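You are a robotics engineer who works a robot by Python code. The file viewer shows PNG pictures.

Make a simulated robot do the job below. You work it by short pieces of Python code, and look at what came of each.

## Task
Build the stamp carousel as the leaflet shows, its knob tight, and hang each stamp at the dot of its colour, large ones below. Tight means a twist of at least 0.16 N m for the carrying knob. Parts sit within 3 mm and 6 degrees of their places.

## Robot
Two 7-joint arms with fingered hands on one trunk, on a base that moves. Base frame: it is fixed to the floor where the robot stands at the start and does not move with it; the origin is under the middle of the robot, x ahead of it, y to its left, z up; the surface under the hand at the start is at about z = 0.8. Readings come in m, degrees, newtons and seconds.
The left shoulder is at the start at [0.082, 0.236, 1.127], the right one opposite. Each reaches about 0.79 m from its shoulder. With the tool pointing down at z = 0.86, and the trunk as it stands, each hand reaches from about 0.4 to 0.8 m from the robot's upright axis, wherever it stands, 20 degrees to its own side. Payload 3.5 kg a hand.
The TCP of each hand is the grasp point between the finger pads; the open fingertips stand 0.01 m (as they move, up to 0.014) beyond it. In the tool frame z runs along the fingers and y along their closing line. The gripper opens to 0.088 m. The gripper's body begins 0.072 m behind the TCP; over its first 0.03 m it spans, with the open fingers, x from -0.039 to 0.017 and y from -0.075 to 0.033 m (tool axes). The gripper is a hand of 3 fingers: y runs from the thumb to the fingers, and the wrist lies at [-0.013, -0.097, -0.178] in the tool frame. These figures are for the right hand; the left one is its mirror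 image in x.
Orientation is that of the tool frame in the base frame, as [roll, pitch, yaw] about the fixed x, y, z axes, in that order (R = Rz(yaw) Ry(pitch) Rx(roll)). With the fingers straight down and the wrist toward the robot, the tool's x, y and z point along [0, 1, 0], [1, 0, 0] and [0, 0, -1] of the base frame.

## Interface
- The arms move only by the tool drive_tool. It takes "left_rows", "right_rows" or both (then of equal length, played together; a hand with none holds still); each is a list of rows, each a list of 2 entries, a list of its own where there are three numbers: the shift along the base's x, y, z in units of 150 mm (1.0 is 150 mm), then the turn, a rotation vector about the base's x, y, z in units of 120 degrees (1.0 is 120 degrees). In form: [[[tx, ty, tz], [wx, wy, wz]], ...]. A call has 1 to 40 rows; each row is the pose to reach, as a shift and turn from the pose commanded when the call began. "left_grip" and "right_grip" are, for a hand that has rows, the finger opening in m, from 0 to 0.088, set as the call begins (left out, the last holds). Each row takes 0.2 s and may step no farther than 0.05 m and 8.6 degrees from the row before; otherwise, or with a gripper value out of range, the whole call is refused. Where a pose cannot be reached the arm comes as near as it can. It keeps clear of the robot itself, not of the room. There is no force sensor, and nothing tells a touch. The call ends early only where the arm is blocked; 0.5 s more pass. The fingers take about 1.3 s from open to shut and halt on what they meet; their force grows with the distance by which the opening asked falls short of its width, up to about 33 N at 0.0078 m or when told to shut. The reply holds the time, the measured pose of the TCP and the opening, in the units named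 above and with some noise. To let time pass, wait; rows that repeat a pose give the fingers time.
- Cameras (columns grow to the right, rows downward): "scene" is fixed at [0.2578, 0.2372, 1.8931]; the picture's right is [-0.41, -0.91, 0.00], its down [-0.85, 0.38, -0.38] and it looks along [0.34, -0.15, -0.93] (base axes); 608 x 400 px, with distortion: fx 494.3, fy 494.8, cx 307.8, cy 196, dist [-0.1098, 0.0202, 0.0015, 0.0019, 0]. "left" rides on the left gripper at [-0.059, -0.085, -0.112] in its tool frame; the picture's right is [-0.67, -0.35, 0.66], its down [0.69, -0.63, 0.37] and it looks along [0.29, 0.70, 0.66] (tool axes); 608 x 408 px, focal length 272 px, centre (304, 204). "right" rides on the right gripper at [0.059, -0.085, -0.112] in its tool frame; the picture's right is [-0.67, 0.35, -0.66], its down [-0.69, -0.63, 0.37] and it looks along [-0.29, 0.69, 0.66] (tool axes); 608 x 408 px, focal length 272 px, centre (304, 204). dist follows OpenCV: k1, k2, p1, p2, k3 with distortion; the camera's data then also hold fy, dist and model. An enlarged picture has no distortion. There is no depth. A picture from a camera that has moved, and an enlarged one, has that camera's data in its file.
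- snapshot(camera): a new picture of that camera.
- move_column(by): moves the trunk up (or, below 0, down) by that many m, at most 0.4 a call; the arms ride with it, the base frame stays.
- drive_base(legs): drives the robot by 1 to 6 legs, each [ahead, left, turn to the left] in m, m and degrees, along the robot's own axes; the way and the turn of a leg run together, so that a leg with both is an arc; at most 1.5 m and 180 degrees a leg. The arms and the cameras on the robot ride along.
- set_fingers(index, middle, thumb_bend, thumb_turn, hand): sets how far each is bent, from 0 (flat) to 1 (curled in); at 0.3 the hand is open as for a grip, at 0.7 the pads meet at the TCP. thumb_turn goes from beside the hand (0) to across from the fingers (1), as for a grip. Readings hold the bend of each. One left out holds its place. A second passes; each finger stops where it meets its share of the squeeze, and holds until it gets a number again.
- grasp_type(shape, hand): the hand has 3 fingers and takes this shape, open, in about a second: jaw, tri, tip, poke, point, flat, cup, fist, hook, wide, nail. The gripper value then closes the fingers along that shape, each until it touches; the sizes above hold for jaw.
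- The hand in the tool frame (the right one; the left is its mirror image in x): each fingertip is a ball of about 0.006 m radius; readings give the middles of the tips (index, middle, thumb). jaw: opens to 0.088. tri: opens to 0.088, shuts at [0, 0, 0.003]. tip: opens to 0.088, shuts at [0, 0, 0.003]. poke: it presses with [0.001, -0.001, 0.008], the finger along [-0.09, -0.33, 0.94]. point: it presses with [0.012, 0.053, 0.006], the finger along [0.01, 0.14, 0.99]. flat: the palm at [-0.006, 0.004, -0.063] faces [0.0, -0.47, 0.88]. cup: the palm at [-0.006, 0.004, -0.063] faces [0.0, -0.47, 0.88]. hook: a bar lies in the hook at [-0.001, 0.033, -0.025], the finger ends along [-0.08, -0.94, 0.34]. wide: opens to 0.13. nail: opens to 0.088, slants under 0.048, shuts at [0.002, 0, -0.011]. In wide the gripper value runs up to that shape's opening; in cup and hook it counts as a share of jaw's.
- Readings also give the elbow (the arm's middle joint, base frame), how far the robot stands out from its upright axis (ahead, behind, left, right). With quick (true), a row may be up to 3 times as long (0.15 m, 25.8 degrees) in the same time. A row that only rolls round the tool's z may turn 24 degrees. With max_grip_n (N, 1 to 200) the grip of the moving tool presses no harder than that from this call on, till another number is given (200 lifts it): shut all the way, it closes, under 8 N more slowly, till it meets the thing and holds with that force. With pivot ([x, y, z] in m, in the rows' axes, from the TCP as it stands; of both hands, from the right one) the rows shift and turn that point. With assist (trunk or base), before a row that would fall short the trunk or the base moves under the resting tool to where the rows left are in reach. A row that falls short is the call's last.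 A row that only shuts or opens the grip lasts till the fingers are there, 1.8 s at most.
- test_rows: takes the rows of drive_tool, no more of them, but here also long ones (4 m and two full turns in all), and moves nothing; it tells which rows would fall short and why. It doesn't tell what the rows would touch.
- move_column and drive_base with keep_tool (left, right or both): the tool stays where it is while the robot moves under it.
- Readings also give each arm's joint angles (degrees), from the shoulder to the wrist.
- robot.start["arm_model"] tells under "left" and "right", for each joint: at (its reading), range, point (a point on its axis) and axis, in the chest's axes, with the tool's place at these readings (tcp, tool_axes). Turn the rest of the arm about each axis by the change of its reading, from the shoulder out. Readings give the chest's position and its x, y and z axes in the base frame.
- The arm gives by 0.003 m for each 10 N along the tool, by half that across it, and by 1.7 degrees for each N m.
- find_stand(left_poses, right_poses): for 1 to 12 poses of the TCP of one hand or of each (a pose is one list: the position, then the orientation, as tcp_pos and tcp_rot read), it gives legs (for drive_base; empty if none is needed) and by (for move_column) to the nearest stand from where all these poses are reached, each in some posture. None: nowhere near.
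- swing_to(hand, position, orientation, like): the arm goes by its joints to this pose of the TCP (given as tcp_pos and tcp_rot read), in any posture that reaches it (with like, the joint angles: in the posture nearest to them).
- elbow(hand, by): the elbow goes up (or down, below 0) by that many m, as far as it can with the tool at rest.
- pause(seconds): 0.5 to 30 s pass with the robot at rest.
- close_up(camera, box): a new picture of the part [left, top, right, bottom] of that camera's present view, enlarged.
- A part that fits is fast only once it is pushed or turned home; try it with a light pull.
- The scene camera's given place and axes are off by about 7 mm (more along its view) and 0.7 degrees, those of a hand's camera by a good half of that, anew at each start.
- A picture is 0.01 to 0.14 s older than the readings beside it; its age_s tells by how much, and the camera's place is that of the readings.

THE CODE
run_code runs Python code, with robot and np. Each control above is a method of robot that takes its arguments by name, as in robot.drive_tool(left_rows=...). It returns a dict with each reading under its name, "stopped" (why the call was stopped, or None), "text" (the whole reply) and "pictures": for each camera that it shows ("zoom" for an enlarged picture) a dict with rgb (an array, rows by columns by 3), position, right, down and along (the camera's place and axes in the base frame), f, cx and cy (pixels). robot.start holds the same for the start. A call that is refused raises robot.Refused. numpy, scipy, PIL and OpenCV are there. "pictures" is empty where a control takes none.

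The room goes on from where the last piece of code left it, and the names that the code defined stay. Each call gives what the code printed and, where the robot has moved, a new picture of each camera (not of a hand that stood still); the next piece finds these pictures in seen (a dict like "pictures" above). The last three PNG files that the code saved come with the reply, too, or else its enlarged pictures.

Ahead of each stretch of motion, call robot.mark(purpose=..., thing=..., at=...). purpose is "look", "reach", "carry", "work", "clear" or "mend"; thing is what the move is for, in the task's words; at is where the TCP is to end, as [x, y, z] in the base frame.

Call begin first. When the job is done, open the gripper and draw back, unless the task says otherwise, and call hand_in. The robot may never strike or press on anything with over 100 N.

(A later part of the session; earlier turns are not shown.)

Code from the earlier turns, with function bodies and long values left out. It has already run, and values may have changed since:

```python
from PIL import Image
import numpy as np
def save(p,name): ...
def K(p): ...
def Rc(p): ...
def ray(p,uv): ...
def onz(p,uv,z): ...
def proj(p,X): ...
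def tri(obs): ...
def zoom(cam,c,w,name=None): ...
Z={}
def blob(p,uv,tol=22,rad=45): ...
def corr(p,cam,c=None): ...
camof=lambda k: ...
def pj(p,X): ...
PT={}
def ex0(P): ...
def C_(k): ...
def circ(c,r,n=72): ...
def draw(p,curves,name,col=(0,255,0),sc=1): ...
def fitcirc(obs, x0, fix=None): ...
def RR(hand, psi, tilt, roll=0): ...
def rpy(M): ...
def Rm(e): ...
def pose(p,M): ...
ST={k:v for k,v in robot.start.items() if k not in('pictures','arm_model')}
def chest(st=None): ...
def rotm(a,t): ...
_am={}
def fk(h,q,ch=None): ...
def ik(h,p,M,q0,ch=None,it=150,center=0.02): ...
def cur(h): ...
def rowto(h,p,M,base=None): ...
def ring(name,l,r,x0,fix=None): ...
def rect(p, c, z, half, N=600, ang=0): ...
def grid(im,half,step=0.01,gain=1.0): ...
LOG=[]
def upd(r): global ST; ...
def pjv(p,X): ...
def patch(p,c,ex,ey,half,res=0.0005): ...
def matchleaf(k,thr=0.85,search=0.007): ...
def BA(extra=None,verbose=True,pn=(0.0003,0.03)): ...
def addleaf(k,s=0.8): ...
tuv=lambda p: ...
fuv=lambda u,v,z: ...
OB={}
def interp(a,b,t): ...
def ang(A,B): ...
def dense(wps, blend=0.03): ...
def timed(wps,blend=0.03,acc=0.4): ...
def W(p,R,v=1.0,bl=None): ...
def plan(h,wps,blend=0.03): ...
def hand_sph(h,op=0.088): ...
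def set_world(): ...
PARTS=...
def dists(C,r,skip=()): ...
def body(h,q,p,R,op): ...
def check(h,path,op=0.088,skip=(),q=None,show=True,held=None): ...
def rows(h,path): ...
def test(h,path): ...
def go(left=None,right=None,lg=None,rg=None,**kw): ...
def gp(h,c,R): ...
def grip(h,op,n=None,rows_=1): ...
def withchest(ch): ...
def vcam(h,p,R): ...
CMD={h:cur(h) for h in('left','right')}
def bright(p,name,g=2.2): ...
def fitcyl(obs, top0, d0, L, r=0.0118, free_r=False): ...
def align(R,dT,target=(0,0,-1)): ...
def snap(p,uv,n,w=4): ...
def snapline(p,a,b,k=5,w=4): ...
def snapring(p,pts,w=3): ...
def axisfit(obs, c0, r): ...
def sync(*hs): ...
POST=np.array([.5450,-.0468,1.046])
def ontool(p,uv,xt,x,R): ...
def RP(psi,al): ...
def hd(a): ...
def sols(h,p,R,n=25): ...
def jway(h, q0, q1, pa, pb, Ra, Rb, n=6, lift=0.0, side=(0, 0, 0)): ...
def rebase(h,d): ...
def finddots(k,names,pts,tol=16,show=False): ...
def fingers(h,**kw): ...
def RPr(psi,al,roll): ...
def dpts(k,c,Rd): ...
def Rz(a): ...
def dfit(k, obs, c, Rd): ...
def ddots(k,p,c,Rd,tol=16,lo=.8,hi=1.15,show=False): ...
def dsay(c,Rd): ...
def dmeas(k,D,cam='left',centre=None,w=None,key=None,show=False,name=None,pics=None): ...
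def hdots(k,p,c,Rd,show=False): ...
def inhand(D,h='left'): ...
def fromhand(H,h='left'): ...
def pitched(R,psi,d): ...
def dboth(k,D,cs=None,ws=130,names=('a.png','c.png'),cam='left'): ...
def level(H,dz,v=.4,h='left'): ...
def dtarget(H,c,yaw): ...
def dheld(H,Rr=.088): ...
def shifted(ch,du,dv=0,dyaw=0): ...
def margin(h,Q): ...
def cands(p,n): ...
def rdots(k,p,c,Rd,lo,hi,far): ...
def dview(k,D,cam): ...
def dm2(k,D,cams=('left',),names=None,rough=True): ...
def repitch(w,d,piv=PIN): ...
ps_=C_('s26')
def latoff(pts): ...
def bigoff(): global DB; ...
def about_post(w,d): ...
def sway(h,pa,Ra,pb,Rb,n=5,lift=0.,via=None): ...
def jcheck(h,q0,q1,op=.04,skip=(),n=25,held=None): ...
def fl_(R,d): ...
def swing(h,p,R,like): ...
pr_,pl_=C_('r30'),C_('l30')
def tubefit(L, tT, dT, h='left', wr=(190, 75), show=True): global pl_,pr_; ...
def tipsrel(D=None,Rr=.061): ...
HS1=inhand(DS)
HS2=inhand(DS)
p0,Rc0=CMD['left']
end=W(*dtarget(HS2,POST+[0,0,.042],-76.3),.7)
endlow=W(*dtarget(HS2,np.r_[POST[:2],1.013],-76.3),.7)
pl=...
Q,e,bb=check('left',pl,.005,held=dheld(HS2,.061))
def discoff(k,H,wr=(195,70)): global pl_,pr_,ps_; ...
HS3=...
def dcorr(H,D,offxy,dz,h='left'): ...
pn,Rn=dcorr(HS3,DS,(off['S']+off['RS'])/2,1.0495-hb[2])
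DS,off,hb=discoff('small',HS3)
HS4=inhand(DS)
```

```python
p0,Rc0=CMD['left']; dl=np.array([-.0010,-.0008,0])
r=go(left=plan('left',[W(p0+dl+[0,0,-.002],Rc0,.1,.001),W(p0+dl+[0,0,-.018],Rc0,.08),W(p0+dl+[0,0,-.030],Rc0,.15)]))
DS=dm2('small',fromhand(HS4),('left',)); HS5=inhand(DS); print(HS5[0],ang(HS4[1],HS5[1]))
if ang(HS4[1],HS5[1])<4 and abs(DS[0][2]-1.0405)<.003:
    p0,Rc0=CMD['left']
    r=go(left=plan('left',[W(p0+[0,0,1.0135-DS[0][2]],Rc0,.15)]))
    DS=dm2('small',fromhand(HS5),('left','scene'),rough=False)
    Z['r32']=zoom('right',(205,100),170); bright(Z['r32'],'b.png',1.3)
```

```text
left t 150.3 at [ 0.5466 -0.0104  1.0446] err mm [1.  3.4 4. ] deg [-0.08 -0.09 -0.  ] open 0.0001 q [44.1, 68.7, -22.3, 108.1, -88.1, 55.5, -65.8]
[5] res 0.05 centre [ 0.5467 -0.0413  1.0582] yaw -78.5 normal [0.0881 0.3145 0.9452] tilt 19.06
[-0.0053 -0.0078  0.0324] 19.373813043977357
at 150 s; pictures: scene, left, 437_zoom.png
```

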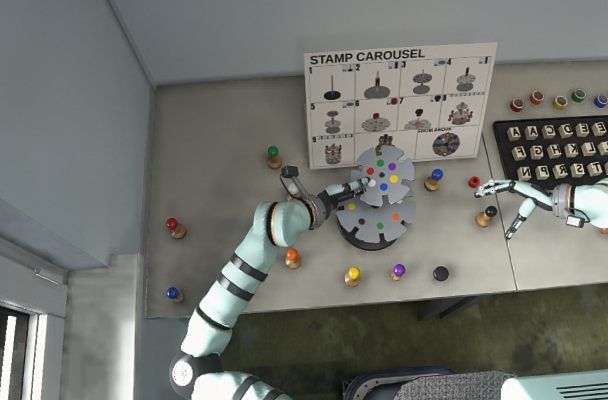

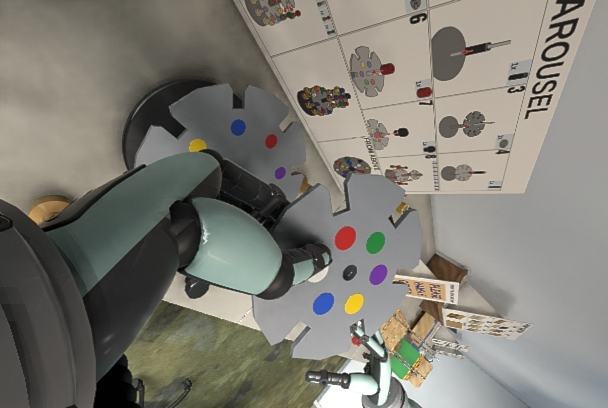

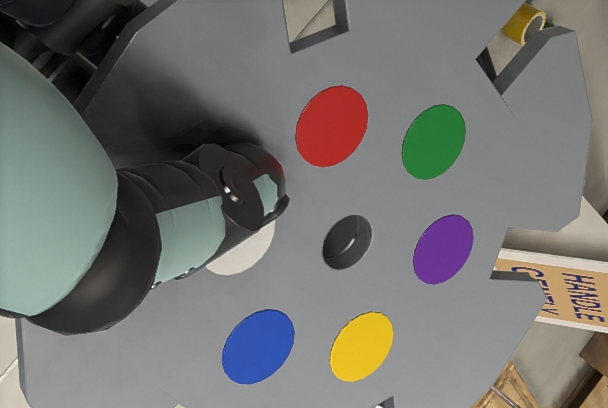

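```python
zoom('right',(195,85),150,'c.png'); print(DS[0]-DS[1][:,2]*.021)
robot.mark(purpose='mend',thing='small disc',at=[.546,-.0135,1.058])
p0,Rc0=CMD['left']
r=go(left=plan('left',[W(p0+[0,0,.019],Rc0,.12)])); print(ST['left_fingertips'])
DS,off,hb=discoff('small',HS4); HS5=inhand(DS); print(HS5[0],HS5[1][:,2])
zoom('right',(195,85),150,'a.png');
```

```text
[ 0.5449 -0.048   1.0383]
left t 151.7 at [ 0.5453 -0.0141  1.0593] err mm [-0.3 -0.3 -0.3] deg [ 0.02  0.01 -0.17] open 0.0001 q [45.9, 69.7, -21.9, 108.9, -88.1, 56.6, -63.8]
[[-0.0055, 0.0098, 0.0041], [0.0108, 0.0065, 0.0038], [-0.0031, -0.0041, 0.0018]]
[5] res 0.04 centre [ 0.5426 -0.047   1.0574] yaw -82.1 normal [-0.0809 -0.0683  0.9944] tilt 6.08
S 5 [ 1.3948 -2.0641] 1.0373892629329635 [-0.0883 -0.0688  0.9937]
RS 5 3.09 [ 2.2139 -2.4888] 1.0366912971276563 [-0.081  -0.0702  0.9942]
[0.0019 0.0063 0.0324] [-0.2245 -0.9506  0.2143]
at 152 s; pictures: scene, left, b.png, c.png, a.png
```

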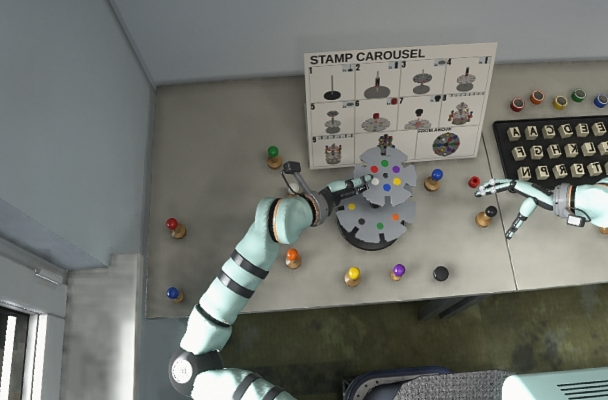

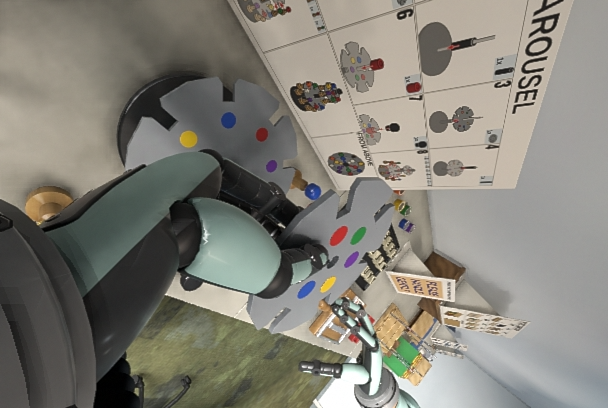

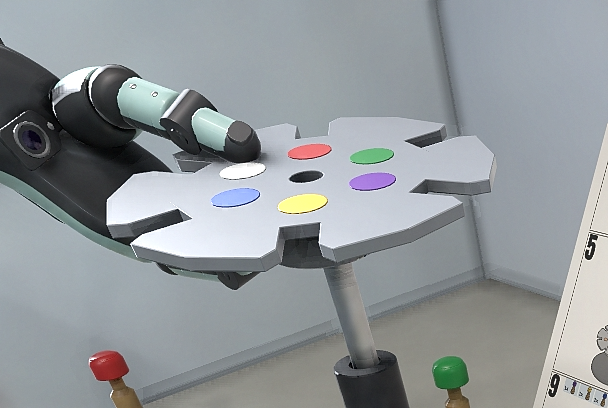

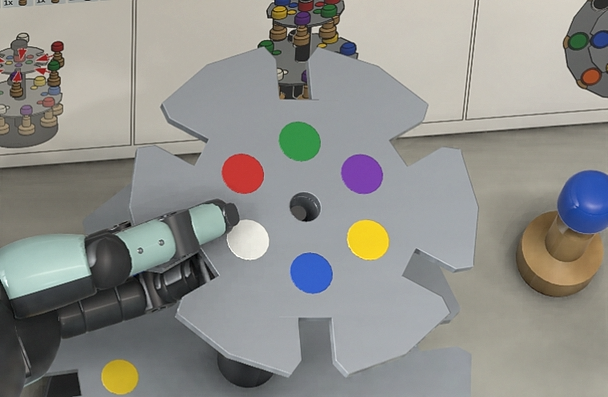

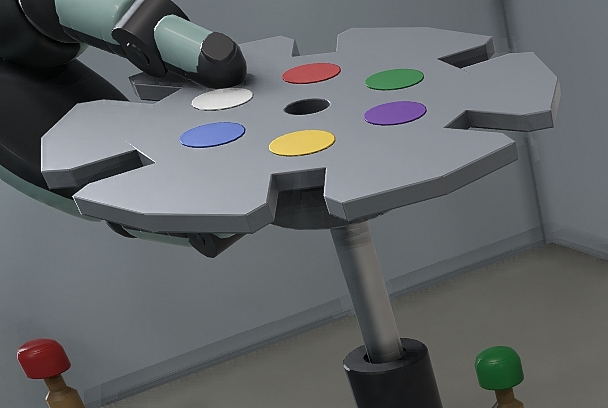

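```python
pn,Rn=dcorr(HS5,DS,np.array([.0012,-.0016]),0.0008)
r=go(left=plan('left',[W(pn,Rn,.15)])); print(ST['left_fingertips'])
DS,off,hb=discoff('small',HS5); HS6=inhand(DS); print(HS6[0],HS6[1][:,2])
```

```text
left t 153.4 at [ 0.5484 -0.0139  1.0575] err mm [-0.2 -0.  -0.6] deg [-0.08 -0.03 -0.1 ] open 0.0001 q [43.8, 67.2, -20.2, 106.8, -84.0, 56.6, -65.2]
[[-0.0055, 0.0098, 0.0041], [0.0108, 0.0065, 0.0038], [-0.0031, -0.0041, 0.0018]]
[5] res 0.05 centre [ 0.5444 -0.0477  1.0573] yaw -82.1 normal [ 0.0031 -0.0092  1.    ] tilt 0.56
S 5 [ 0.1559 -0.9142] 1.0375479465283592 [-0.0051 -0.0084  1.    ]
RS 5 2.87 [ 0.9354 -1.3836] 1.037012723026149 [ 0.0012 -0.0112  0.9999]
[0.0034 0.007  0.0332] [-0.2282 -0.9473  0.2247]
at 153 s; pictures: scene, left, b.png, c.png
```

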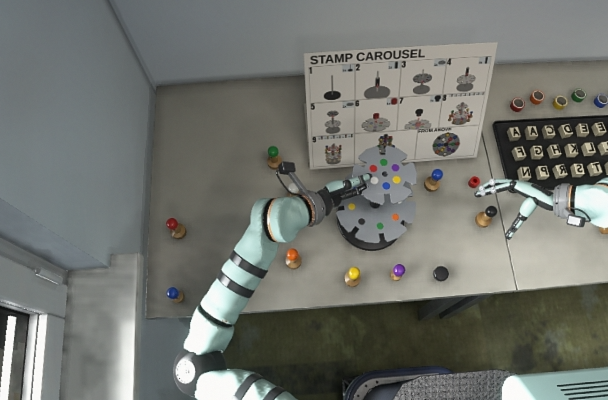

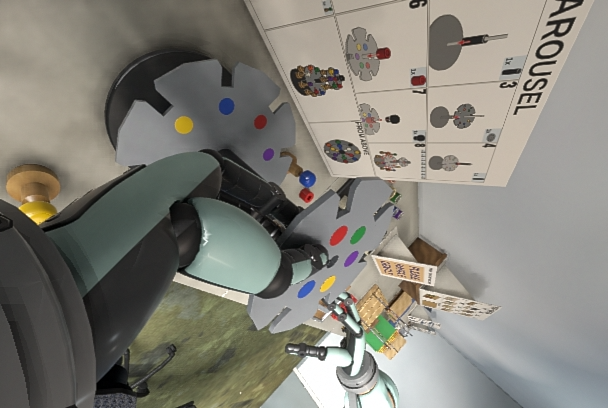

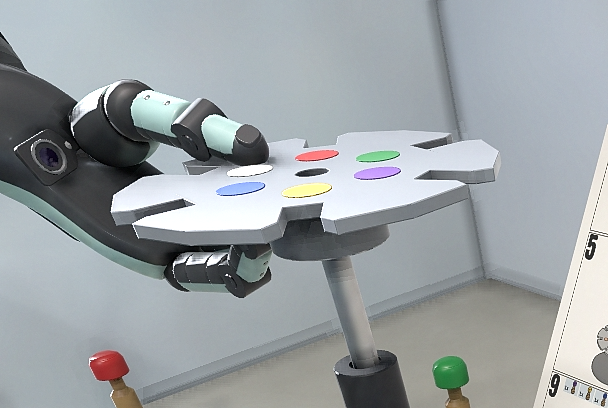

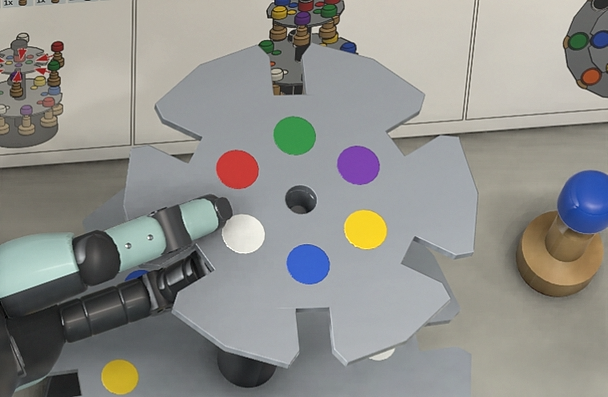

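```python
pz=corr(zoom('right',(198,82),100),'right'); bright(pz,'a.png',1.5); pr_=pz
o=pz['position']; v=np.r_[POST[:2]-o[:2],0]; v/=np.linalg.norm(v); lat_=np.array([-v[1],v[0],0]); pa=POST
def edge_pts(p,c,r,zs,w=8):
    out=[]
    for s in(1,-1):
        vv=np.r_[c[:2]-p['position'][:2],0]; dd=np.linalg.norm(vv); vv/=dd; l=np.array([-vv[1],vv[0],0]); a=np.arcsin(r/dd)
        P=[np.r_[c[:2],z]+r*(s*np.cos(a)*l-np.sin(a)*vv) for z in(zs[0],zs[-1])]; uv=pjv(p,np.array(P))
        out.append(snapline(p,uv[0],uv[1],4,w))
    return out
hl,hr=edge_pts(pz,hb,.0195,(hb[2]+.002,hb[2]+.007)); ql,qr=edge_pts(pz,POST,.005,(1.005,1.025))
print(np.round(hl+hr)); print(latoff(hl)*1000,latoff(hr)*1000,latoff(ql)*1000,latoff(qr)*1000,lat_)
```

```text
[[217. 211.]
 [221. 198.]
 [207. 191.]
 [211. 178.]
 [453. 171.]
 [445. 162.]
 [442. 152.]
 [442. 141.]]
[21.8861 20.6189 22.4403 21.0522] [-17.6825 -16.8602 -16.6665 -17.0898] [3.5568 3.5809 3.5908 3.6163] [-4.2241 -3.628  -3.7837 -3.8309] [-0.7075  0.7067  0.    ]
at 153 s; pictures: a.png
```

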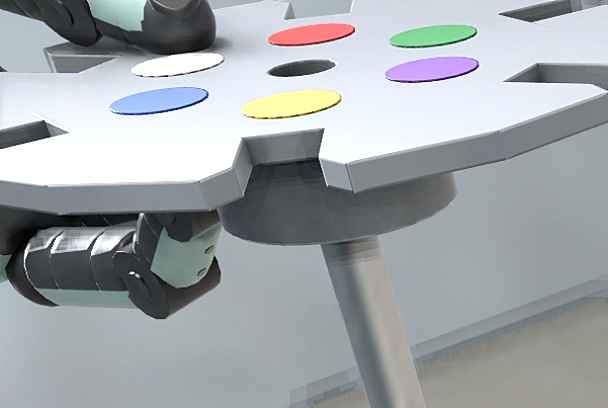

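```python
hl=snapline(pz,(219,211),(222,224),3,3); hr=snapline(pz,(453,175),(456,190),3,3); ql=snapline(pz,(326,265),(366,395),4,4); qr=snapline(pz,(384,260),(420,390),4,4)
print(latoff(hl)*1000,latoff(hr)*1000,latoff(ql)*1000,latoff(qr)*1000,latoff([(301.5,68)])*1000)
```

```text
[21.8866 21.9094 21.6767] [-17.6232 -17.5665 -17.5813] [7.3269 7.214  7.2173 7.0924] [-2.3524 -2.606  -2.5779 -2.5361] [2.0354]
at 153 s; pictures: none, as the robot has not moved
```

```python
pn_=zoom('right',(195,70),200); po_=Z['r26']
print(pn_['position'],po_['position'],pn_['along'],po_['along'],pn_['right'],po_['right'])
Image.fromarray(np.hstack([po_['rgb'][240:408,290:500],pn_['rgb'][240:408,290:500]])).resize((1260,504)).save('a.png')
print([np.round(l['right_tcp_pos'],4).tolist()+l['right_tcp_rot'] for l in LOG[-12:]])
```

```text
[ 0.3169 -0.2732  1.1202] [ 0.3171 -0.275   1.12  ] [ 0.668   0.3622 -0.65  ] [ 0.6695  0.3588 -0.6504] [ 0.4269 -0.902  -0.0638] [ 0.4242 -0.9034 -0.0617]
[[0.398, -0.2229, 1.0018, 179.8, -48.4, 95.0], [0.3983, -0.2228, 1.0018, 179.9, -48.4, 94.9], [0.3985, -0.2228, 1.0017, 179.9, -48.4, 94.9], [0.3984, -0.2227, 1.0017, 179.9, -48.4, 94.9], [0.3984, -0.2227, 1.0017, 179.9, -48.4, 94.9], [0.3985, -0.2226, 1.0017, 179.9, -48.4, 94.9], [0.3984, -0.2226, 1.0017, 179.9, -48.4, 94.9], [0.3981, -0.223, 1.0018, 179.8, -48.4, 95.0], [0.3984, -0.223, 1.0017, 179.9, -48.4, 94.9], [0.3964, -0.2208, 1.0011, 179.9, -48.3, 94.9], [0.3981, -0.2229, 1.0032, 179.8, -48.4, 95.0], [0.3981, -0.2228, 1.0031, 179.9, -48.4, 94.9]]
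at 153 s; pictures: a.png
```

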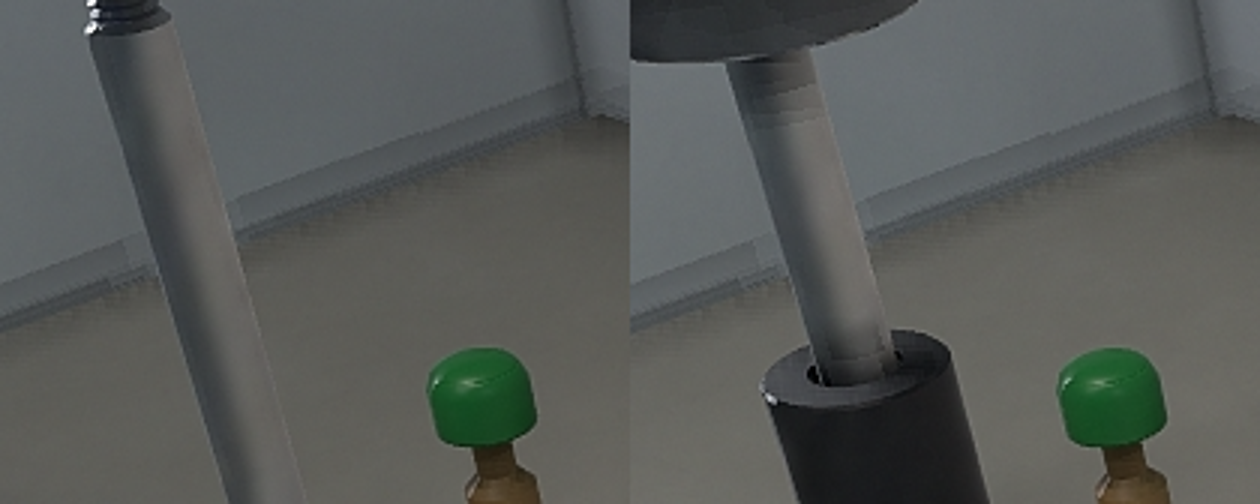

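```python
robot.mark(purpose='carry',thing='small disc',at=[.548,-.014,1.013])
p0,Rc0=CMD['left']; c0=p0+[-.0005,-.0002,0]
path=[(c0+[.0008*np.cos(a),.0008*np.sin(a),-.0045*t],Rc0) for t,a in zip(np.linspace(.15,1,7),np.radians([180,270,0,90,180,270,0]))]+[(c0+[0,0,-.005],Rc0)]
r=go(left=path)
DS=dm2('small',fromhand(HS6),('left',)); HS7=inhand(DS); print(HS7[0],ang(HS6[1],HS7[1]))
zoom('right',(198,82),100,'a.png');
```

```text
left t 155.2 at [ 0.5479 -0.014   1.0526] err mm [-0.2  0.1 -0.5] deg [-0.08 -0.03 -0.1 ] open 0.0001 q [43.4, 67.0, -20.3, 106.8, -84.0, 56.2, -65.5]
[5] res 0.07 centre [ 0.5456 -0.0472  1.053 ] yaw -82.1 normal [ 0.004  -0.0166  0.9999] tilt 0.98
[0.0015 0.0067 0.0325] 0.42397086284861735
at 155 s; pictures: scene, left, a.png
```

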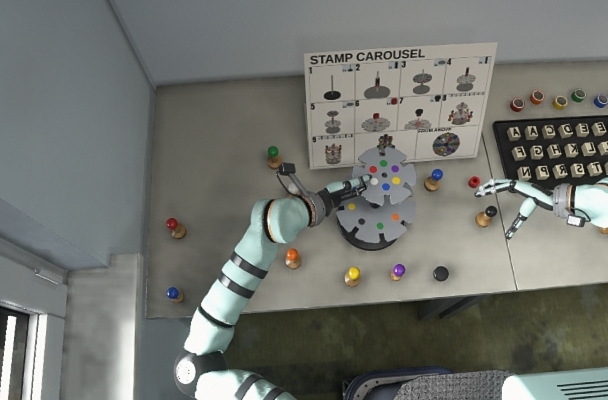

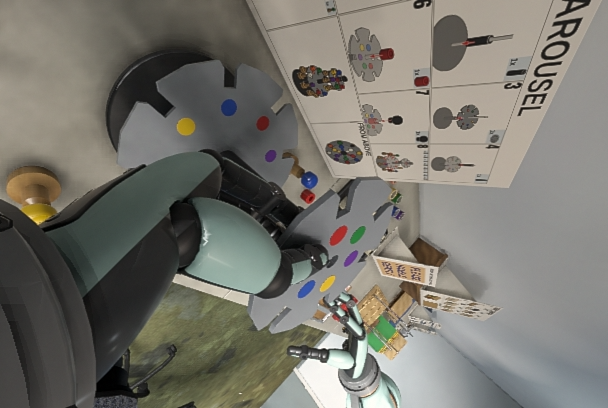

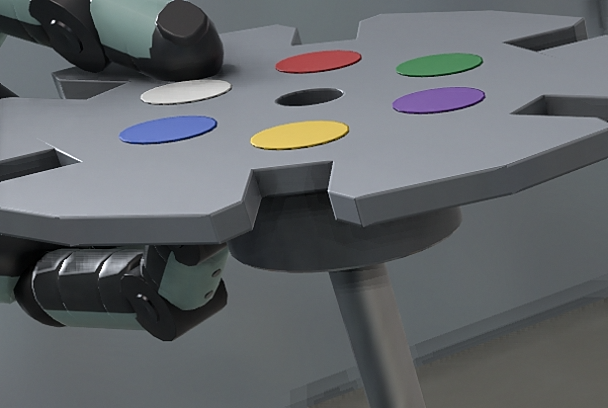

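```python
p0,Rc0=CMD['left']
r=go(left=plan('left',[W(p0+[0,0,-.012],Rc0,.1)]))
DS=dm2('small',fromhand(HS7),('left',)); HS8=inhand(DS); print(ang(HS7[1],HS8[1]))
if ang(HS7[1],HS8[1])<3:
    p0,Rc0=CMD['left']; cc=np.r_[(p0+Rc0@HS8[0])[:2],0]
    r=go(left=plan('left',[W(cc+Rz(5.8)@(p0-cc)+[0,0,1.0135-DS[0][2]],Rz(5.8)@Rc0,.15)]))
    DS=dm2('small',fromhand(HS8),('left',),rough=False); DS=dm2('small',DS,('scene',),rough=False)
    zoom('right',(205,100),150,'a.png')
```

```text
left t 156.4 at [ 0.5486 -0.0147  1.0398] err mm [ 0.5 -0.6 -1.3] deg [-0.08 -0.03 -0.1 ] open 0.0001 q [42.2, 66.2, -20.8, 106.5, -84.2, 55.4, -66.7]
[5] res 0.03 centre [ 0.5445 -0.0479  1.041 ] yaw -82.2 normal [ 0.0056 -0.0243  0.9997] tilt 1.43
0.4598264779787644
left t 157.8 at [ 0.5443 -0.0139  1.0134] err mm [-0.4 -0.1 -0.2] deg [ 0.03 -0.13 -0.08] open 0.0001 q [37.7, 66.5, -22.1, 111.2, -90.9, 46.7, -56.5]
[5] res 1.0 centre [ 0.5467 -0.0471  1.0144] yaw -76.3 normal [-0.0007 -0.0002  1.    ] tilt 0.04
[5] res 0.07 centre [ 0.5447 -0.0465  1.0147] yaw -76.6 normal [-0.0007  0.0024  1.    ] tilt 0.14
at 158 s; pictures: scene, left, a.png
```

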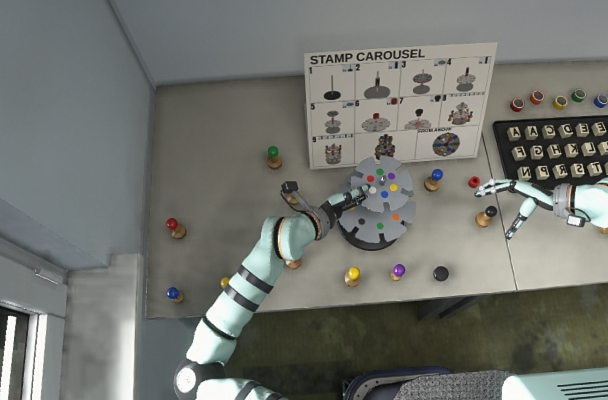

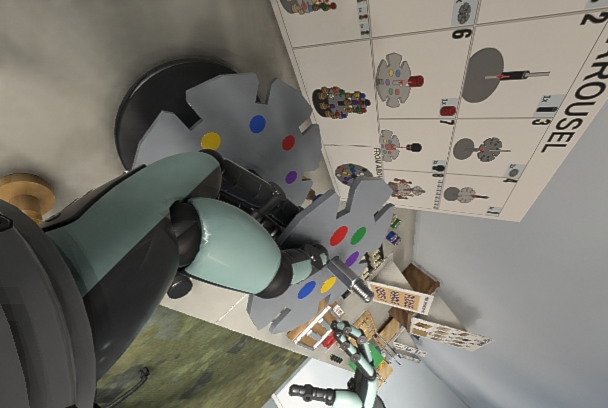

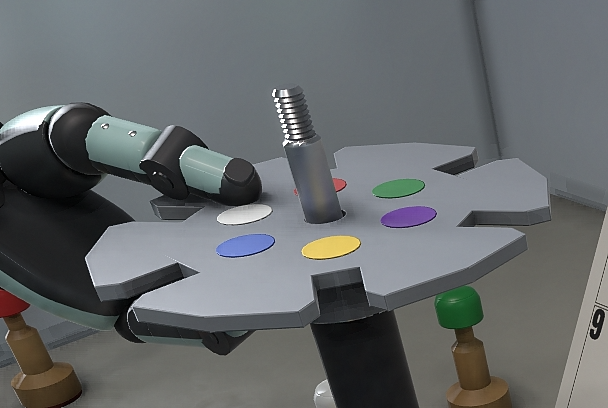

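```python
robot.mark(purpose='clear',thing='small disc',at=[.55,.07,1.013])
r=grip('left',.036,n=12)
DS=dm2('small',DS,('scene',),rough=False)
Z['r33_col']=zoom('right',(428,305),100); bright(Z['r33_col'],'a.png',1.2)
Z['r33_knob']=zoom('right',(205,372),100); bright(Z['r33_knob'],'b.png',2.0)
Z['s33']=zoom('scene',(460,225),170); bright(Z['s33'],'c.png',1.3)
```

```text
left t 159.5 at [ 0.5443 -0.0137  1.0138] err mm [-0.4  0.1  0.2] deg [ 0.03 -0.13 -0.28] open 0.0363 q [37.7, 66.5, -22.0, 111.1, -90.8, 46.8, -56.6]
[[-0.0057, 0.024, 0.0038], [0.0102, 0.024, 0.0029], [0.0, -0.024, 0.0021]] [0.53, 0.54, 0.53, 1.0]
[5] res 0.08 centre [ 0.5445 -0.0464  1.0149] yaw -77.5 normal [-0.0029  0.0002  1.    ] tilt 0.17
at 160 s; pictures: scene, left, a.png, b.png, c.png
```

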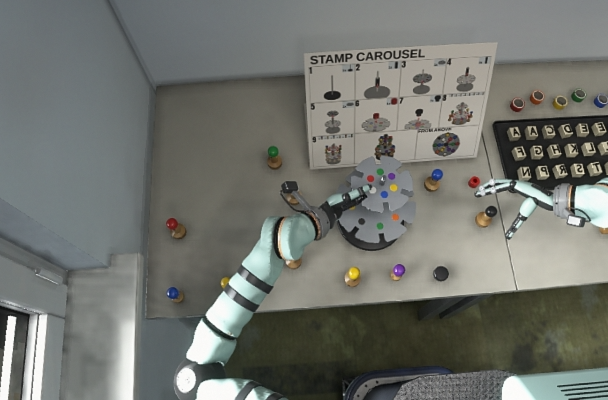

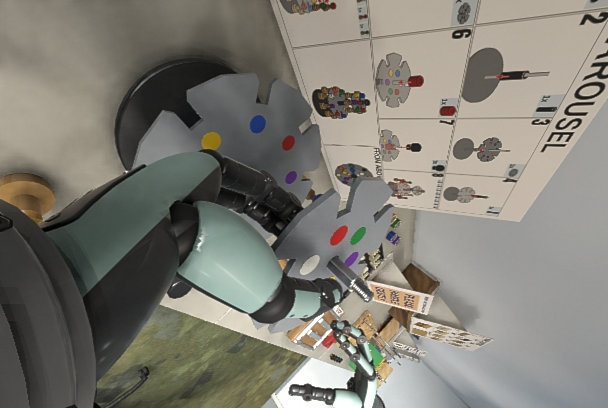

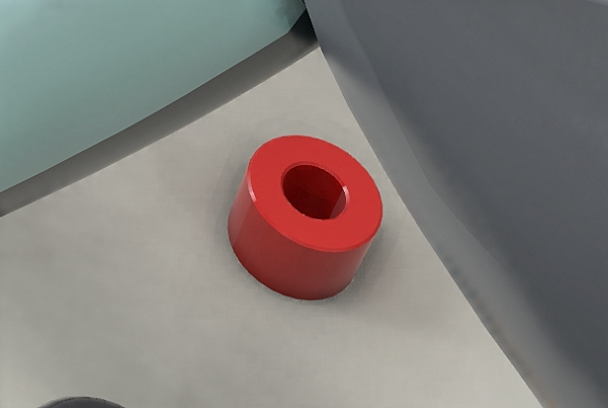

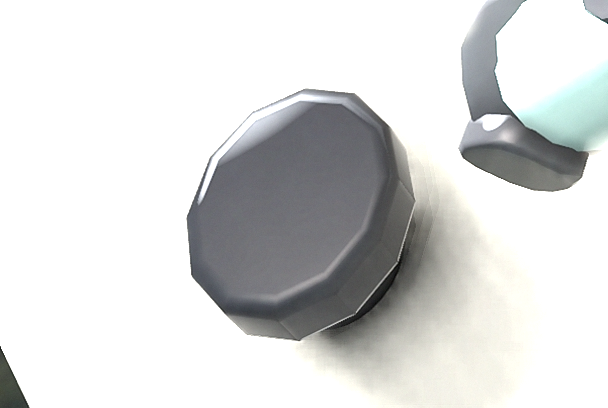

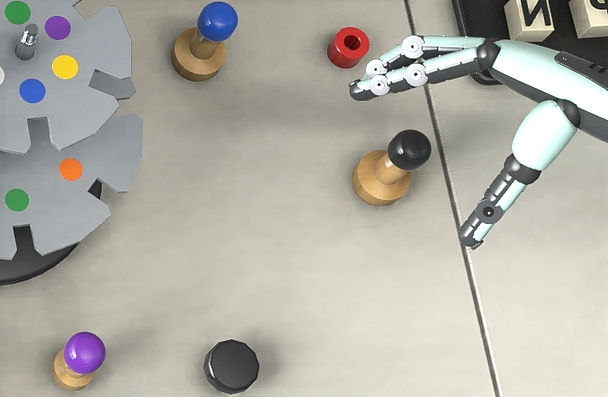

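```python
from PIL import Image
ps={}
for c in ['scene','left','right']:
    r=robot.snapshot(camera=c); ps[c]=r['pictures'][c]
    Image.fromarray(ps[c]['rgb']).resize((1216,int(ps[c]['rgb'].shape[0]*2)),Image.LANCZOS).save(f'/tmp/{c}_now.png')
print(r['text'][:1500])
print(ST.keys() if isinstance(ST,dict) else type(ST))
print(CMD)
```

```text
taken
dict_keys(['stopped', 'text', 't', 'left_tcp_pos', 'left_tcp_rot', 'left_opening', 'left_shape', 'left_bend', 'left_fingertips', 'left_joint angles', 'left_elbow', 'right_tcp_pos', 'right_tcp_rot', 'right_opening', 'right_shape', 'right_bend', 'right_fingertips', 'right_joint angles', 'right_elbow', 'trunk travel left (down, up)', 'robot x, y, heading', 'stands out', 'chest position', 'chest axes', "left joints allow a turn about the tool's z of", "right joints allow a turn about the tool's z of"])
{'left': (array([ 0.5447, -0.0138,  1.0136]), array([[-0.9711,  0.2365,  0.0321],
       [-0.0813, -0.2011, -0.9762],
       [-0.2244, -0.9506,  0.2145]])), 'right': (array([ 0.3983, -0.2228,  1.0017]), array([[-0.0557,  0.9966, -0.0607],
       [ 0.6629,  0.0824,  0.7442],
       [ 0.7466,  0.0012, -0.6652]]))}
at 160 s; pictures: scene_now.png, left_now.png, right_now.png
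```

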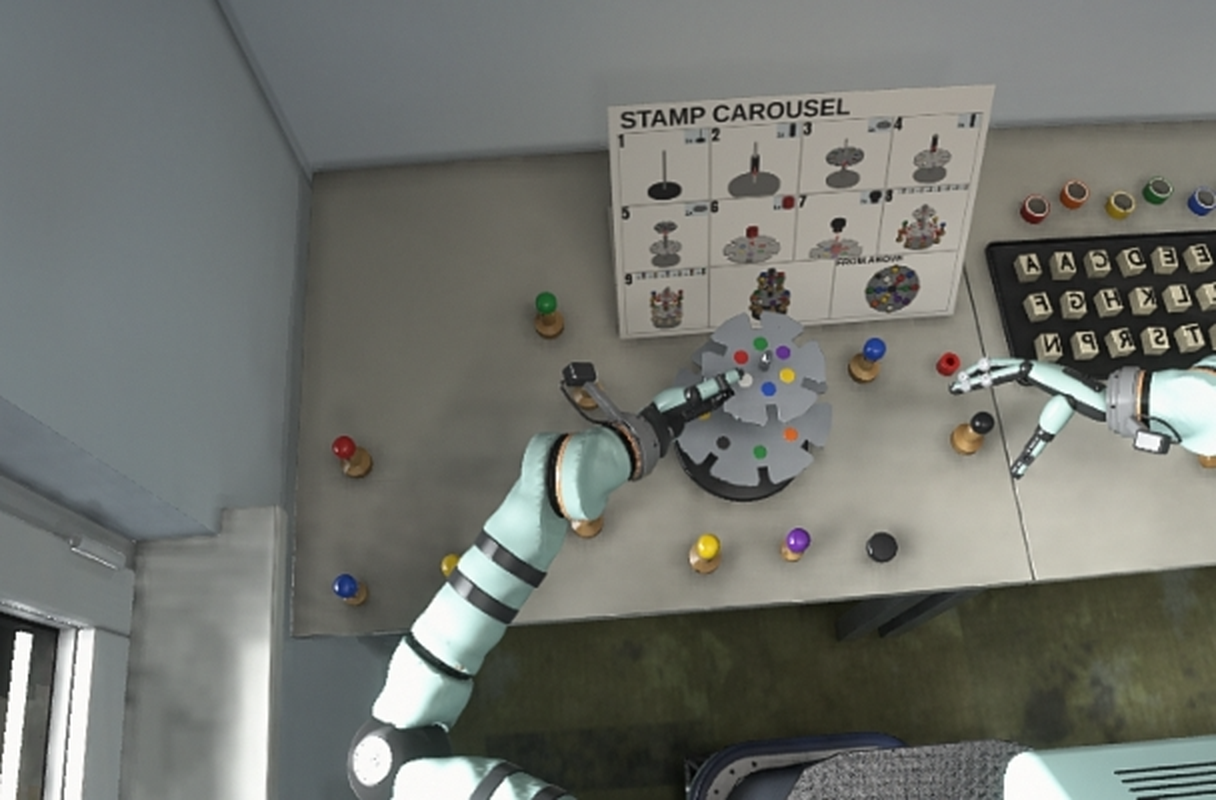

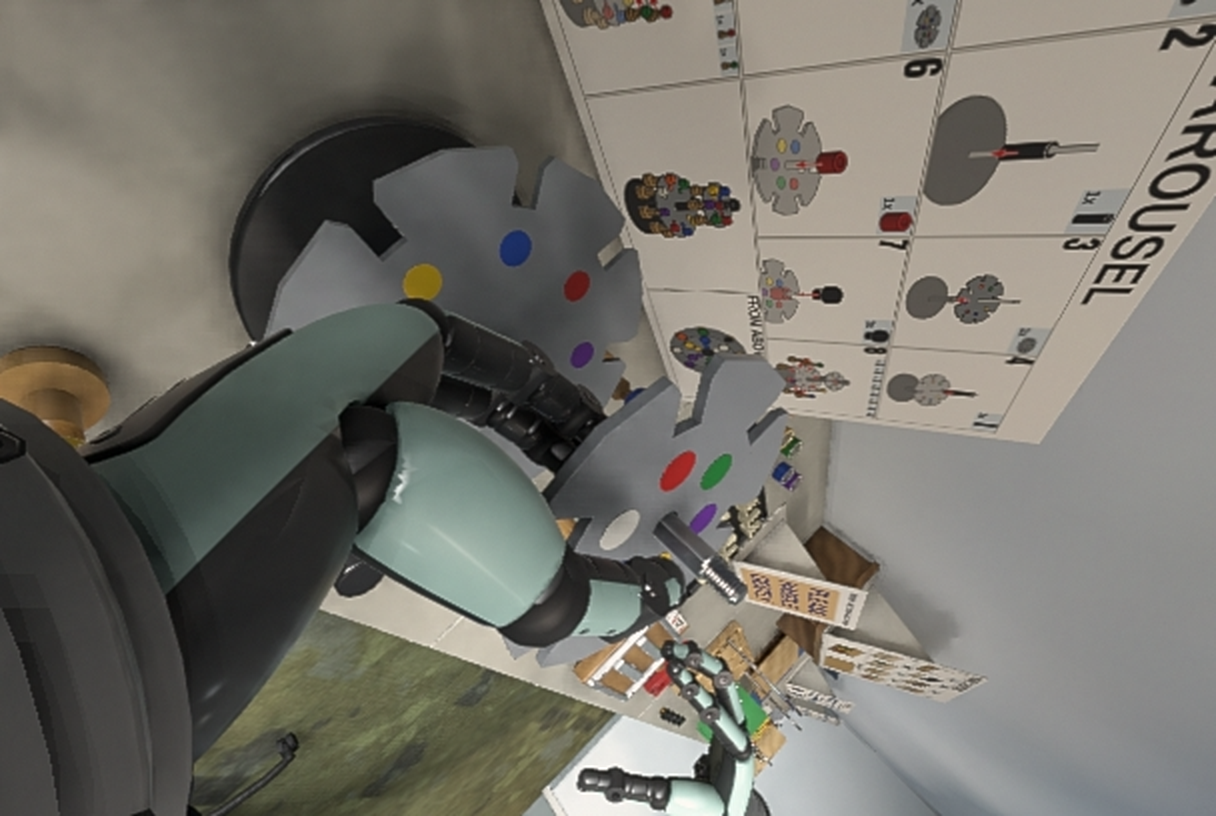

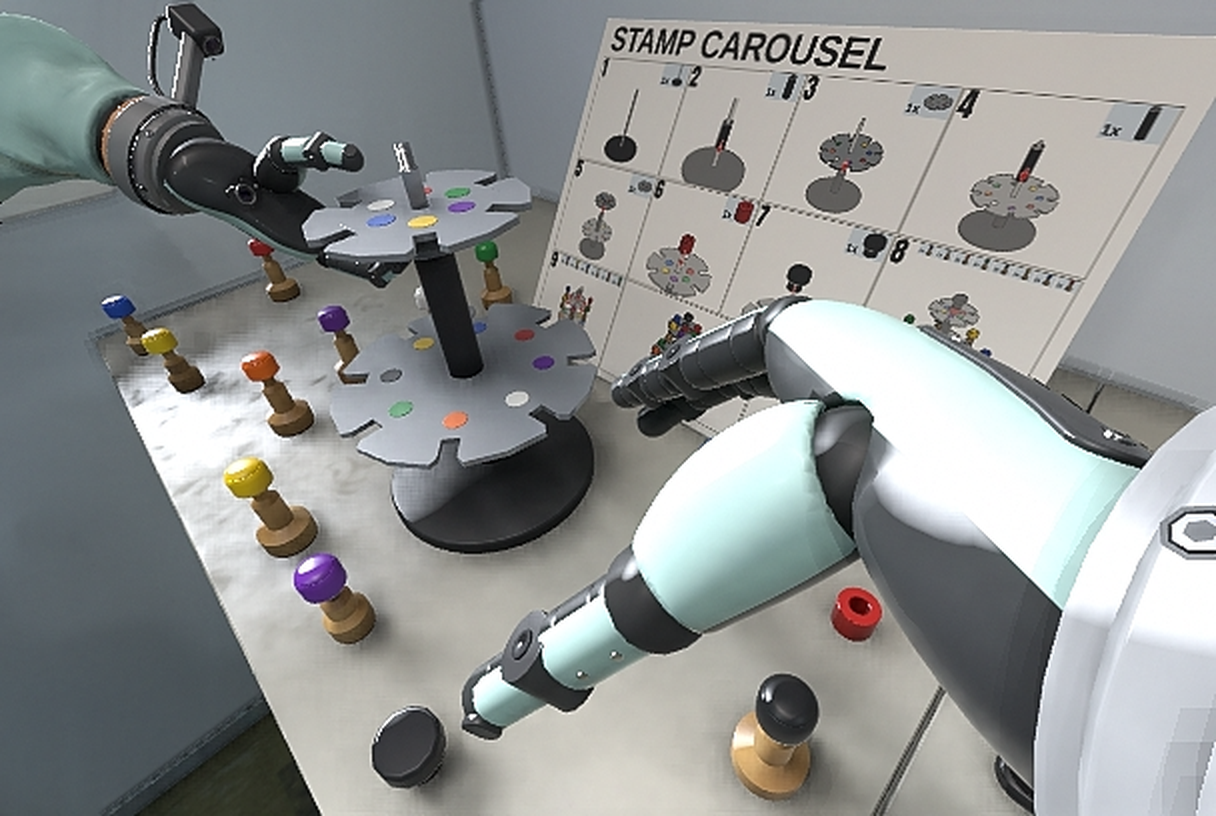

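```python
bright(Z['r33_col'],'/tmp/a.png',1.3); bright(Z['r33_knob'],'/tmp/b.png',2.2); bright(Z['s33'],'/tmp/c.png',1.5)
```

```text
at 160 s; pictures: a.png, b.png, c.png
```

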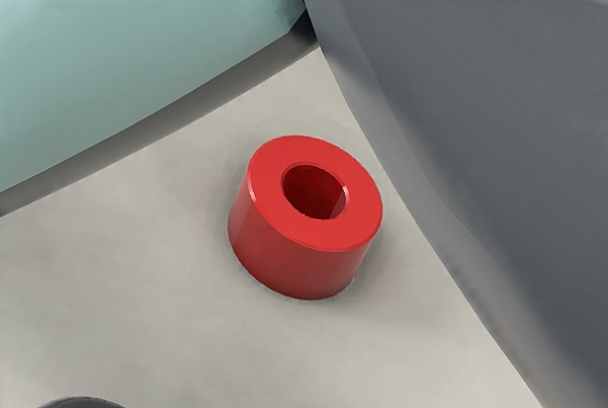

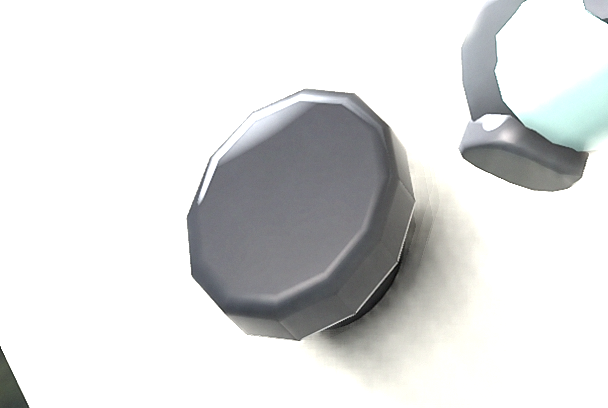

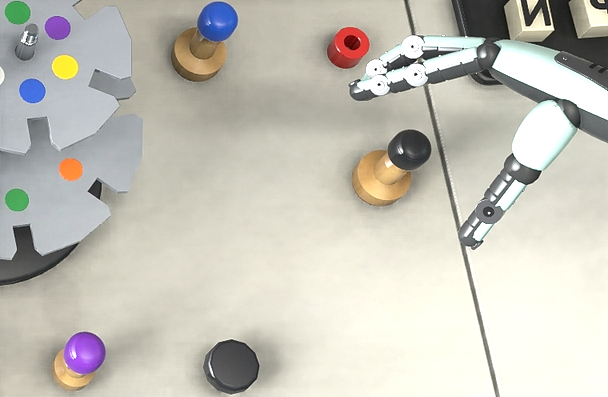

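```python
PARTS['small']=(POST[0],POST[1],1.0105,1.0145,.061); set_world()
S=corr(robot.snapshot(camera='scene')['pictures']['scene'],'scene')
uv=pjv(S,np.array([OB['collar'],OB['knob']])); print(uv)
Z['s_col']=zoom('scene',uv[0],60); Z['s_knob']=zoom('scene',uv[1],60)
bright(Z['s_col'],'/tmp/a.png',1.3); bright(Z['s_knob'],'/tmp/b.png',2.0)
p=C_('r33_col')
top=snapring(p,[(247,180),(258,147),(290,135),(330,143),(365,170),(383,212)])
print(np.round(top,1))
for z in (.815,.818,.82,.822,.825):
    print(z,fitcirc([(p,top)],[.5195,-.3193,z,.012],fix=[2]))
bot=snapring(p,[(229,235),(238,262),(262,287),(300,299),(335,293)])
print(fitcirc([(p,bot)],[.5195,-.3193,.8,.012],fix=[2]))
```

```text
[[474.8672 182.0357]
 [441.0629 273.9978]]
[[250.  181. ]
 [259.1 148.1]
 [290.  135.7]
 [330.  143.1]
 [365.6 169.5]
 [382.7 212.1]]
0.815 (array([ 0.5234, -0.3169,  0.815 ,  0.0119]), array([-0.14,  0.19, -0.  , -0.07, -0.07,  0.09]))
0.818 (array([ 0.5214, -0.3165,  0.818 ,  0.0118]), array([-0.14,  0.19, -0.  , -0.07, -0.07,  0.09]))
0.82 (array([ 0.52  , -0.3162,  0.82  ,  0.0117]), array([-0.14,  0.19, -0.  , -0.07, -0.07,  0.09]))
0.822 (array([ 0.5187, -0.3159,  0.822 ,  0.0116]), array([-0.14,  0.18, -0.  , -0.07, -0.07,  0.09]))
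0.825 (array([ 0.5167, -0.3154,  0.825 ,  0.0115]), array([-0.14,  0.18, -0.  , -0.07, -0.07,  0.09]))
(array([ 0.5208, -0.3163,  0.8   ,  0.012 ]), array([-0.01,  0.01,  0.01, -0.02,  0.01]))
at 160 s; pictures: a.png, b.png
```

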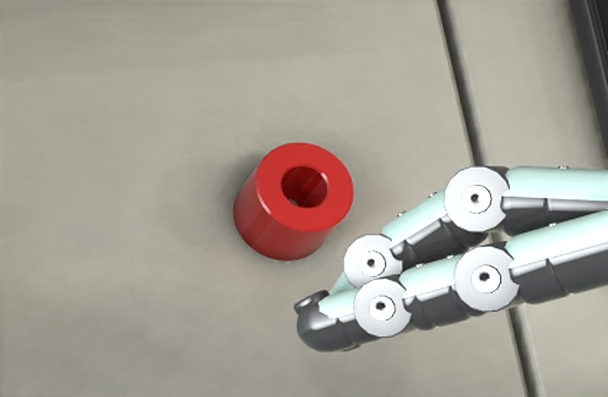

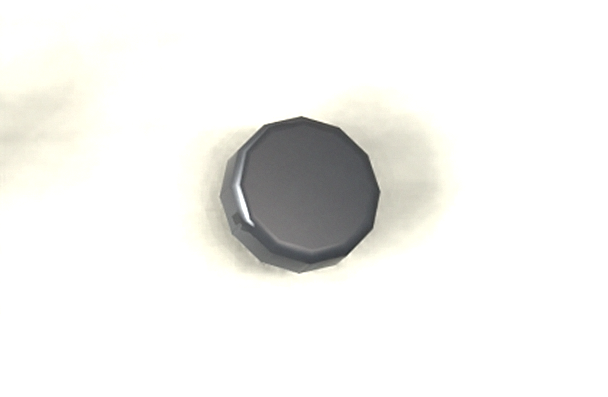

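```python
s=C_('s_col')
ts=snapring(s,[(262,165),(280,147),(303,142),(330,151),(349,173),(353,197),(345,215)])
bs=snapring(s,[(233,212),(238,232),(255,251),(280,260),(305,256)])
print(fitcirc([(s,ts)],[.5195,-.3193,.82,.012],fix=[2])); print(fitcirc([(s,bs)],[.5195,-.3193,.8,.012],fix=[2]))
print(fitcirc([(s,ts)],[.5195,-.3193,.818,.012],fix=[2]))
k=C_('r33_knob'); sk=C_('s_knob')
kt=[(305,89),(355,93),(257,113),(211,160),(187,217),(191,274)]; kb=[(248,335),(299,340),(355,315),(399,262),(415,203)]
st=[(301,116),(338,127),(369,153),(380,191),(372,230)]; sb=[(300,273),(262,263),(220,195)]
print('top',fitcirc([(k,kt),(sk,st)],[.355,-.126,.826,.0165]))
print('bot',fitcirc([(k,kb),(sk,sb)],[.355,-.126,.816,.0165]))
for z in(.822,.826,.83,.834): print(z,fitcirc([(k,kt)],[.355,-.126,z,.0165],fix=[2])[0],fitcirc([(sk,st)],[.355,-.126,z,.0165],fix=[2])[0])
for z in(.810,.814,.818,.822): print(z,fitcirc([(k,kb)],[.355,-.126,z,.0165],fix=[2])[0])
print([ (n,Z[n]['rgb'].shape) for n in Z if 'knob' in n or 'kn' in n])
l=zoom('left',(405,147),50); bright(l,'/tmp/a.png',1.6)
l2=zoom('left',(180,288),50); bright(l2,'/tmp/b.png',2.6)
```

```text
(array([ 0.5203, -0.3182,  0.82  ,  0.0119]), array([-0.01,  0.03, -0.04,  0.  ,  0.02, -0.02,  0.  ]))
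(array([ 0.5206, -0.319 ,  0.8   ,  0.012 ]), array([-0.01,  0.01,  0.02, -0.04,  0.02]))
(array([ 0.5208, -0.3193,  0.818 ,  0.0119]), array([-0.01,  0.03, -0.04,  0.  ,  0.02, -0.02,  0.  ]))
top (array([ 0.3556, -0.1264,  0.8298,  0.0168]), array([ 0.01, -0.1 , -0.32, -0.  ,  0.26,  0.19,  0.18, -0.02,  0.36, -0.29, -0.27]))
bot (array([ 0.3556, -0.1261,  0.8191,  0.0167]), array([ 0.16, -0.08,  0.1 ,  0.09, -0.18, -0.18, -0.03,  0.11]))
0.822 [ 0.3563 -0.1226  0.822   0.0174] [ 0.3566 -0.1293  0.822   0.0167]
0.826 [ 0.3558 -0.1246  0.826   0.0172] [ 0.3562 -0.1279  0.826   0.0166]
0.83 [ 0.3554 -0.1267  0.83    0.017 ] [ 0.3559 -0.1266  0.83    0.0166]
0.834 [ 0.3549 -0.1287  0.834   0.0167] [ 0.3555 -0.1252  0.834   0.0165]
0.81 [ 0.3565 -0.1218  0.81    0.0171]
0.814 [ 0.356  -0.1237  0.814   0.0169]
0.818 [ 0.3555 -0.1257  0.818   0.0166]
0.822 [ 0.3551 -0.1276  0.822   0.0164]
[('r33_knob', (408, 608, 3)), ('s_knob', (397, 608, 3))]
at 160 s; pictures: a.png, b.png
```

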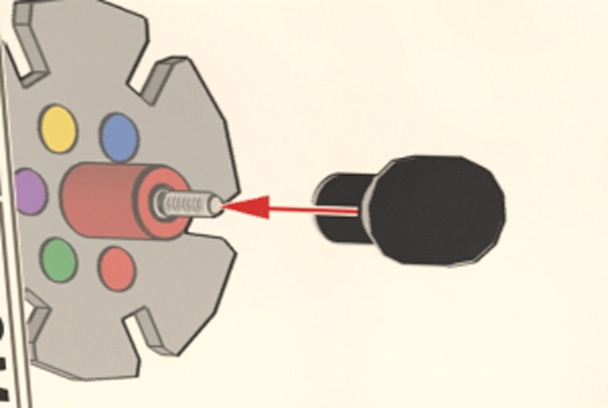

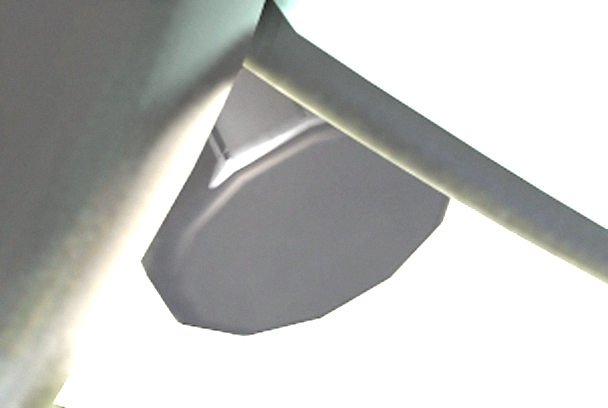

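```python
OB['collar']=np.array([.5206,-.3185,.80]); OB['knob']=np.array([.3556,-.1263,.80])
PARTS['collar']=(.5206,-.3185,.8,.82,.012); PARTS['knob']=(.3556,-.1263,.8,.832,.017); set_world()
print(_am['right']['rng'], _am['left']['rng'])
print(ST['chest position'],ST['chest axes'],ST['trunk travel left (down, up)'],ST['stands out'],ST["right joints allow a turn about the tool's z of"])
def TD(a):
    # top-down; tool y (thumb->fingers) at azimuth a
    y=hd(a); z=np.array([0,0,-1.]); return np.c_[np.cross(y,z),y,z]
ch0=chest()
P=np.r_[POST[:2],1.062]
for du,dz in[(0,0),(0,.1),(0.05,0),(.05,.1),(.05,.2)]:
    ch=(ch0[0]+fuv(du,0,dz),ch0[1]); withchest(ch)
    for q0,el in sols('right',P,TD(10),12):
        ext=[]
        for sg in(1,-1):
            q=q0.copy(); a=10
            while abs(a-10)<300:
                q2,e,ea,_=ik('right',P,TD(a+5*sg),q,it=40,center=.01)
                if e>.0005 or ea>.3 or np.abs(q2-q).max()>25: break
                q=q2; a+=5*sg
            ext.append((a,np.round(q)))
        print(du,dz,np.round(q0),ext)
withchest(ch0)
```

```text
[[ -66.  170.]
 [ -23.  147.]
 [-147.  147.]
 [   2.  144.]
 [-164.  164.]
 [-164.  164.]
 [-172.  172.]] [[ -66.  170.]
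 [ -23.  147.]
 [-147.  147.]
 [   2.  144.]
 [-164.  164.]
 [-164.  164.]
 [-172.  172.]]
[-0.0009, 0.0101, 1.1181] [[0.9224, -0.3429, -0.1777], [0.3484, 0.9374, -0.0003], [0.1667, -0.0616, 0.9841]] [-0.2, 0.255] [0.569, 0.259, 0.57, 0.538] [360.0, -10.0]
0 0 [107.  18. -61.  70.  93. -92.  72.] [(80, array([ 107.,    2.,  -28.,   28.,  117., -109.,  -20.])), (-60, array([ 125.,   -7.,  -80.,   28.,  118., -125.,  139.]))]
0 0 [ 126.   23.  -93.   70. -104.   65. -149.] [(25, array([ 123.,   25.,  -90.,   69.,  -95.,   60., -168.])), (-60, array([ 133.,   -7., -109.,   28., -111.,  112., -121.]))]
0 0.1 [ 89.  12. -54.  74.  75. -93.  71.] [(85, array([  97.,    0.,  -33.,   29.,  114., -102.,  -32.])), (-65, array([ 114.,  -11.,  -81.,   29.,  108., -120.,  146.]))]
0 0.1 [ 129.   16. -116.   74.  -92.   40. -132.] [(30, array([ 117.,   22.,  -99.,   72.,  -92.,   44., -165.])), (-65, array([ 123.,  -12., -111.,   29., -113.,  107., -108.]))]
0.05 0 [ 132.   26.  -97.   84. -104.   62. -136.] [(35, array([ 124.,   30.,  -89.,   81.,  -93.,   56., -170.])), (-80, array([ 137.,  -11., -114.,   27., -110.,  131., -114.]))]
0.05 0 [108.  22. -64.  84.  96. -95.  84.] [(110, array([ 114.,   -4.,  -20.,   11.,  128., -132.,  -37.])), (-80, array([ 132.,  -10.,  -98.,   27.,  152., -138.,  168.]))]
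0.05 0.1 [ 143.   12. -128.   87.  -85.   26. -114.] [(40, array([ 118.,   26.,  -99.,   83.,  -92.,   40., -167.])), (-85, array([ 126.,  -15., -114.,   28., -112.,  124.,  -99.]))]
0.05 0.1 [ 97.  20. -68.  87.  82. -89.  86.] [(115, array([ 103.,   -7.,  -28.,   16.,  125., -124.,  -49.])), (-85, array([ 123.,  -15., -105.,   28.,  147., -129.,  171.]))]
0.05 0.2 [ 86.  16. -72.  84.  67. -81.  84.] [(110, array([  92.,   -7.,  -36.,   19.,  118., -109.,  -58.])), (-80, array([ 107.,  -17.,  -94.,   28.,  119., -121.,  168.]))]
0.05 0.2 [ 114.   16. -107.   84. -129.   50. -110.] [(45, array([ 110.,   20., -105.,   79.,  -92.,   29., -169.])), (-80, array([ 113.,  -19., -113.,   28., -117.,  112.,  -90.]))]
at 160 s; pictures: none, as the robot has not moved
```

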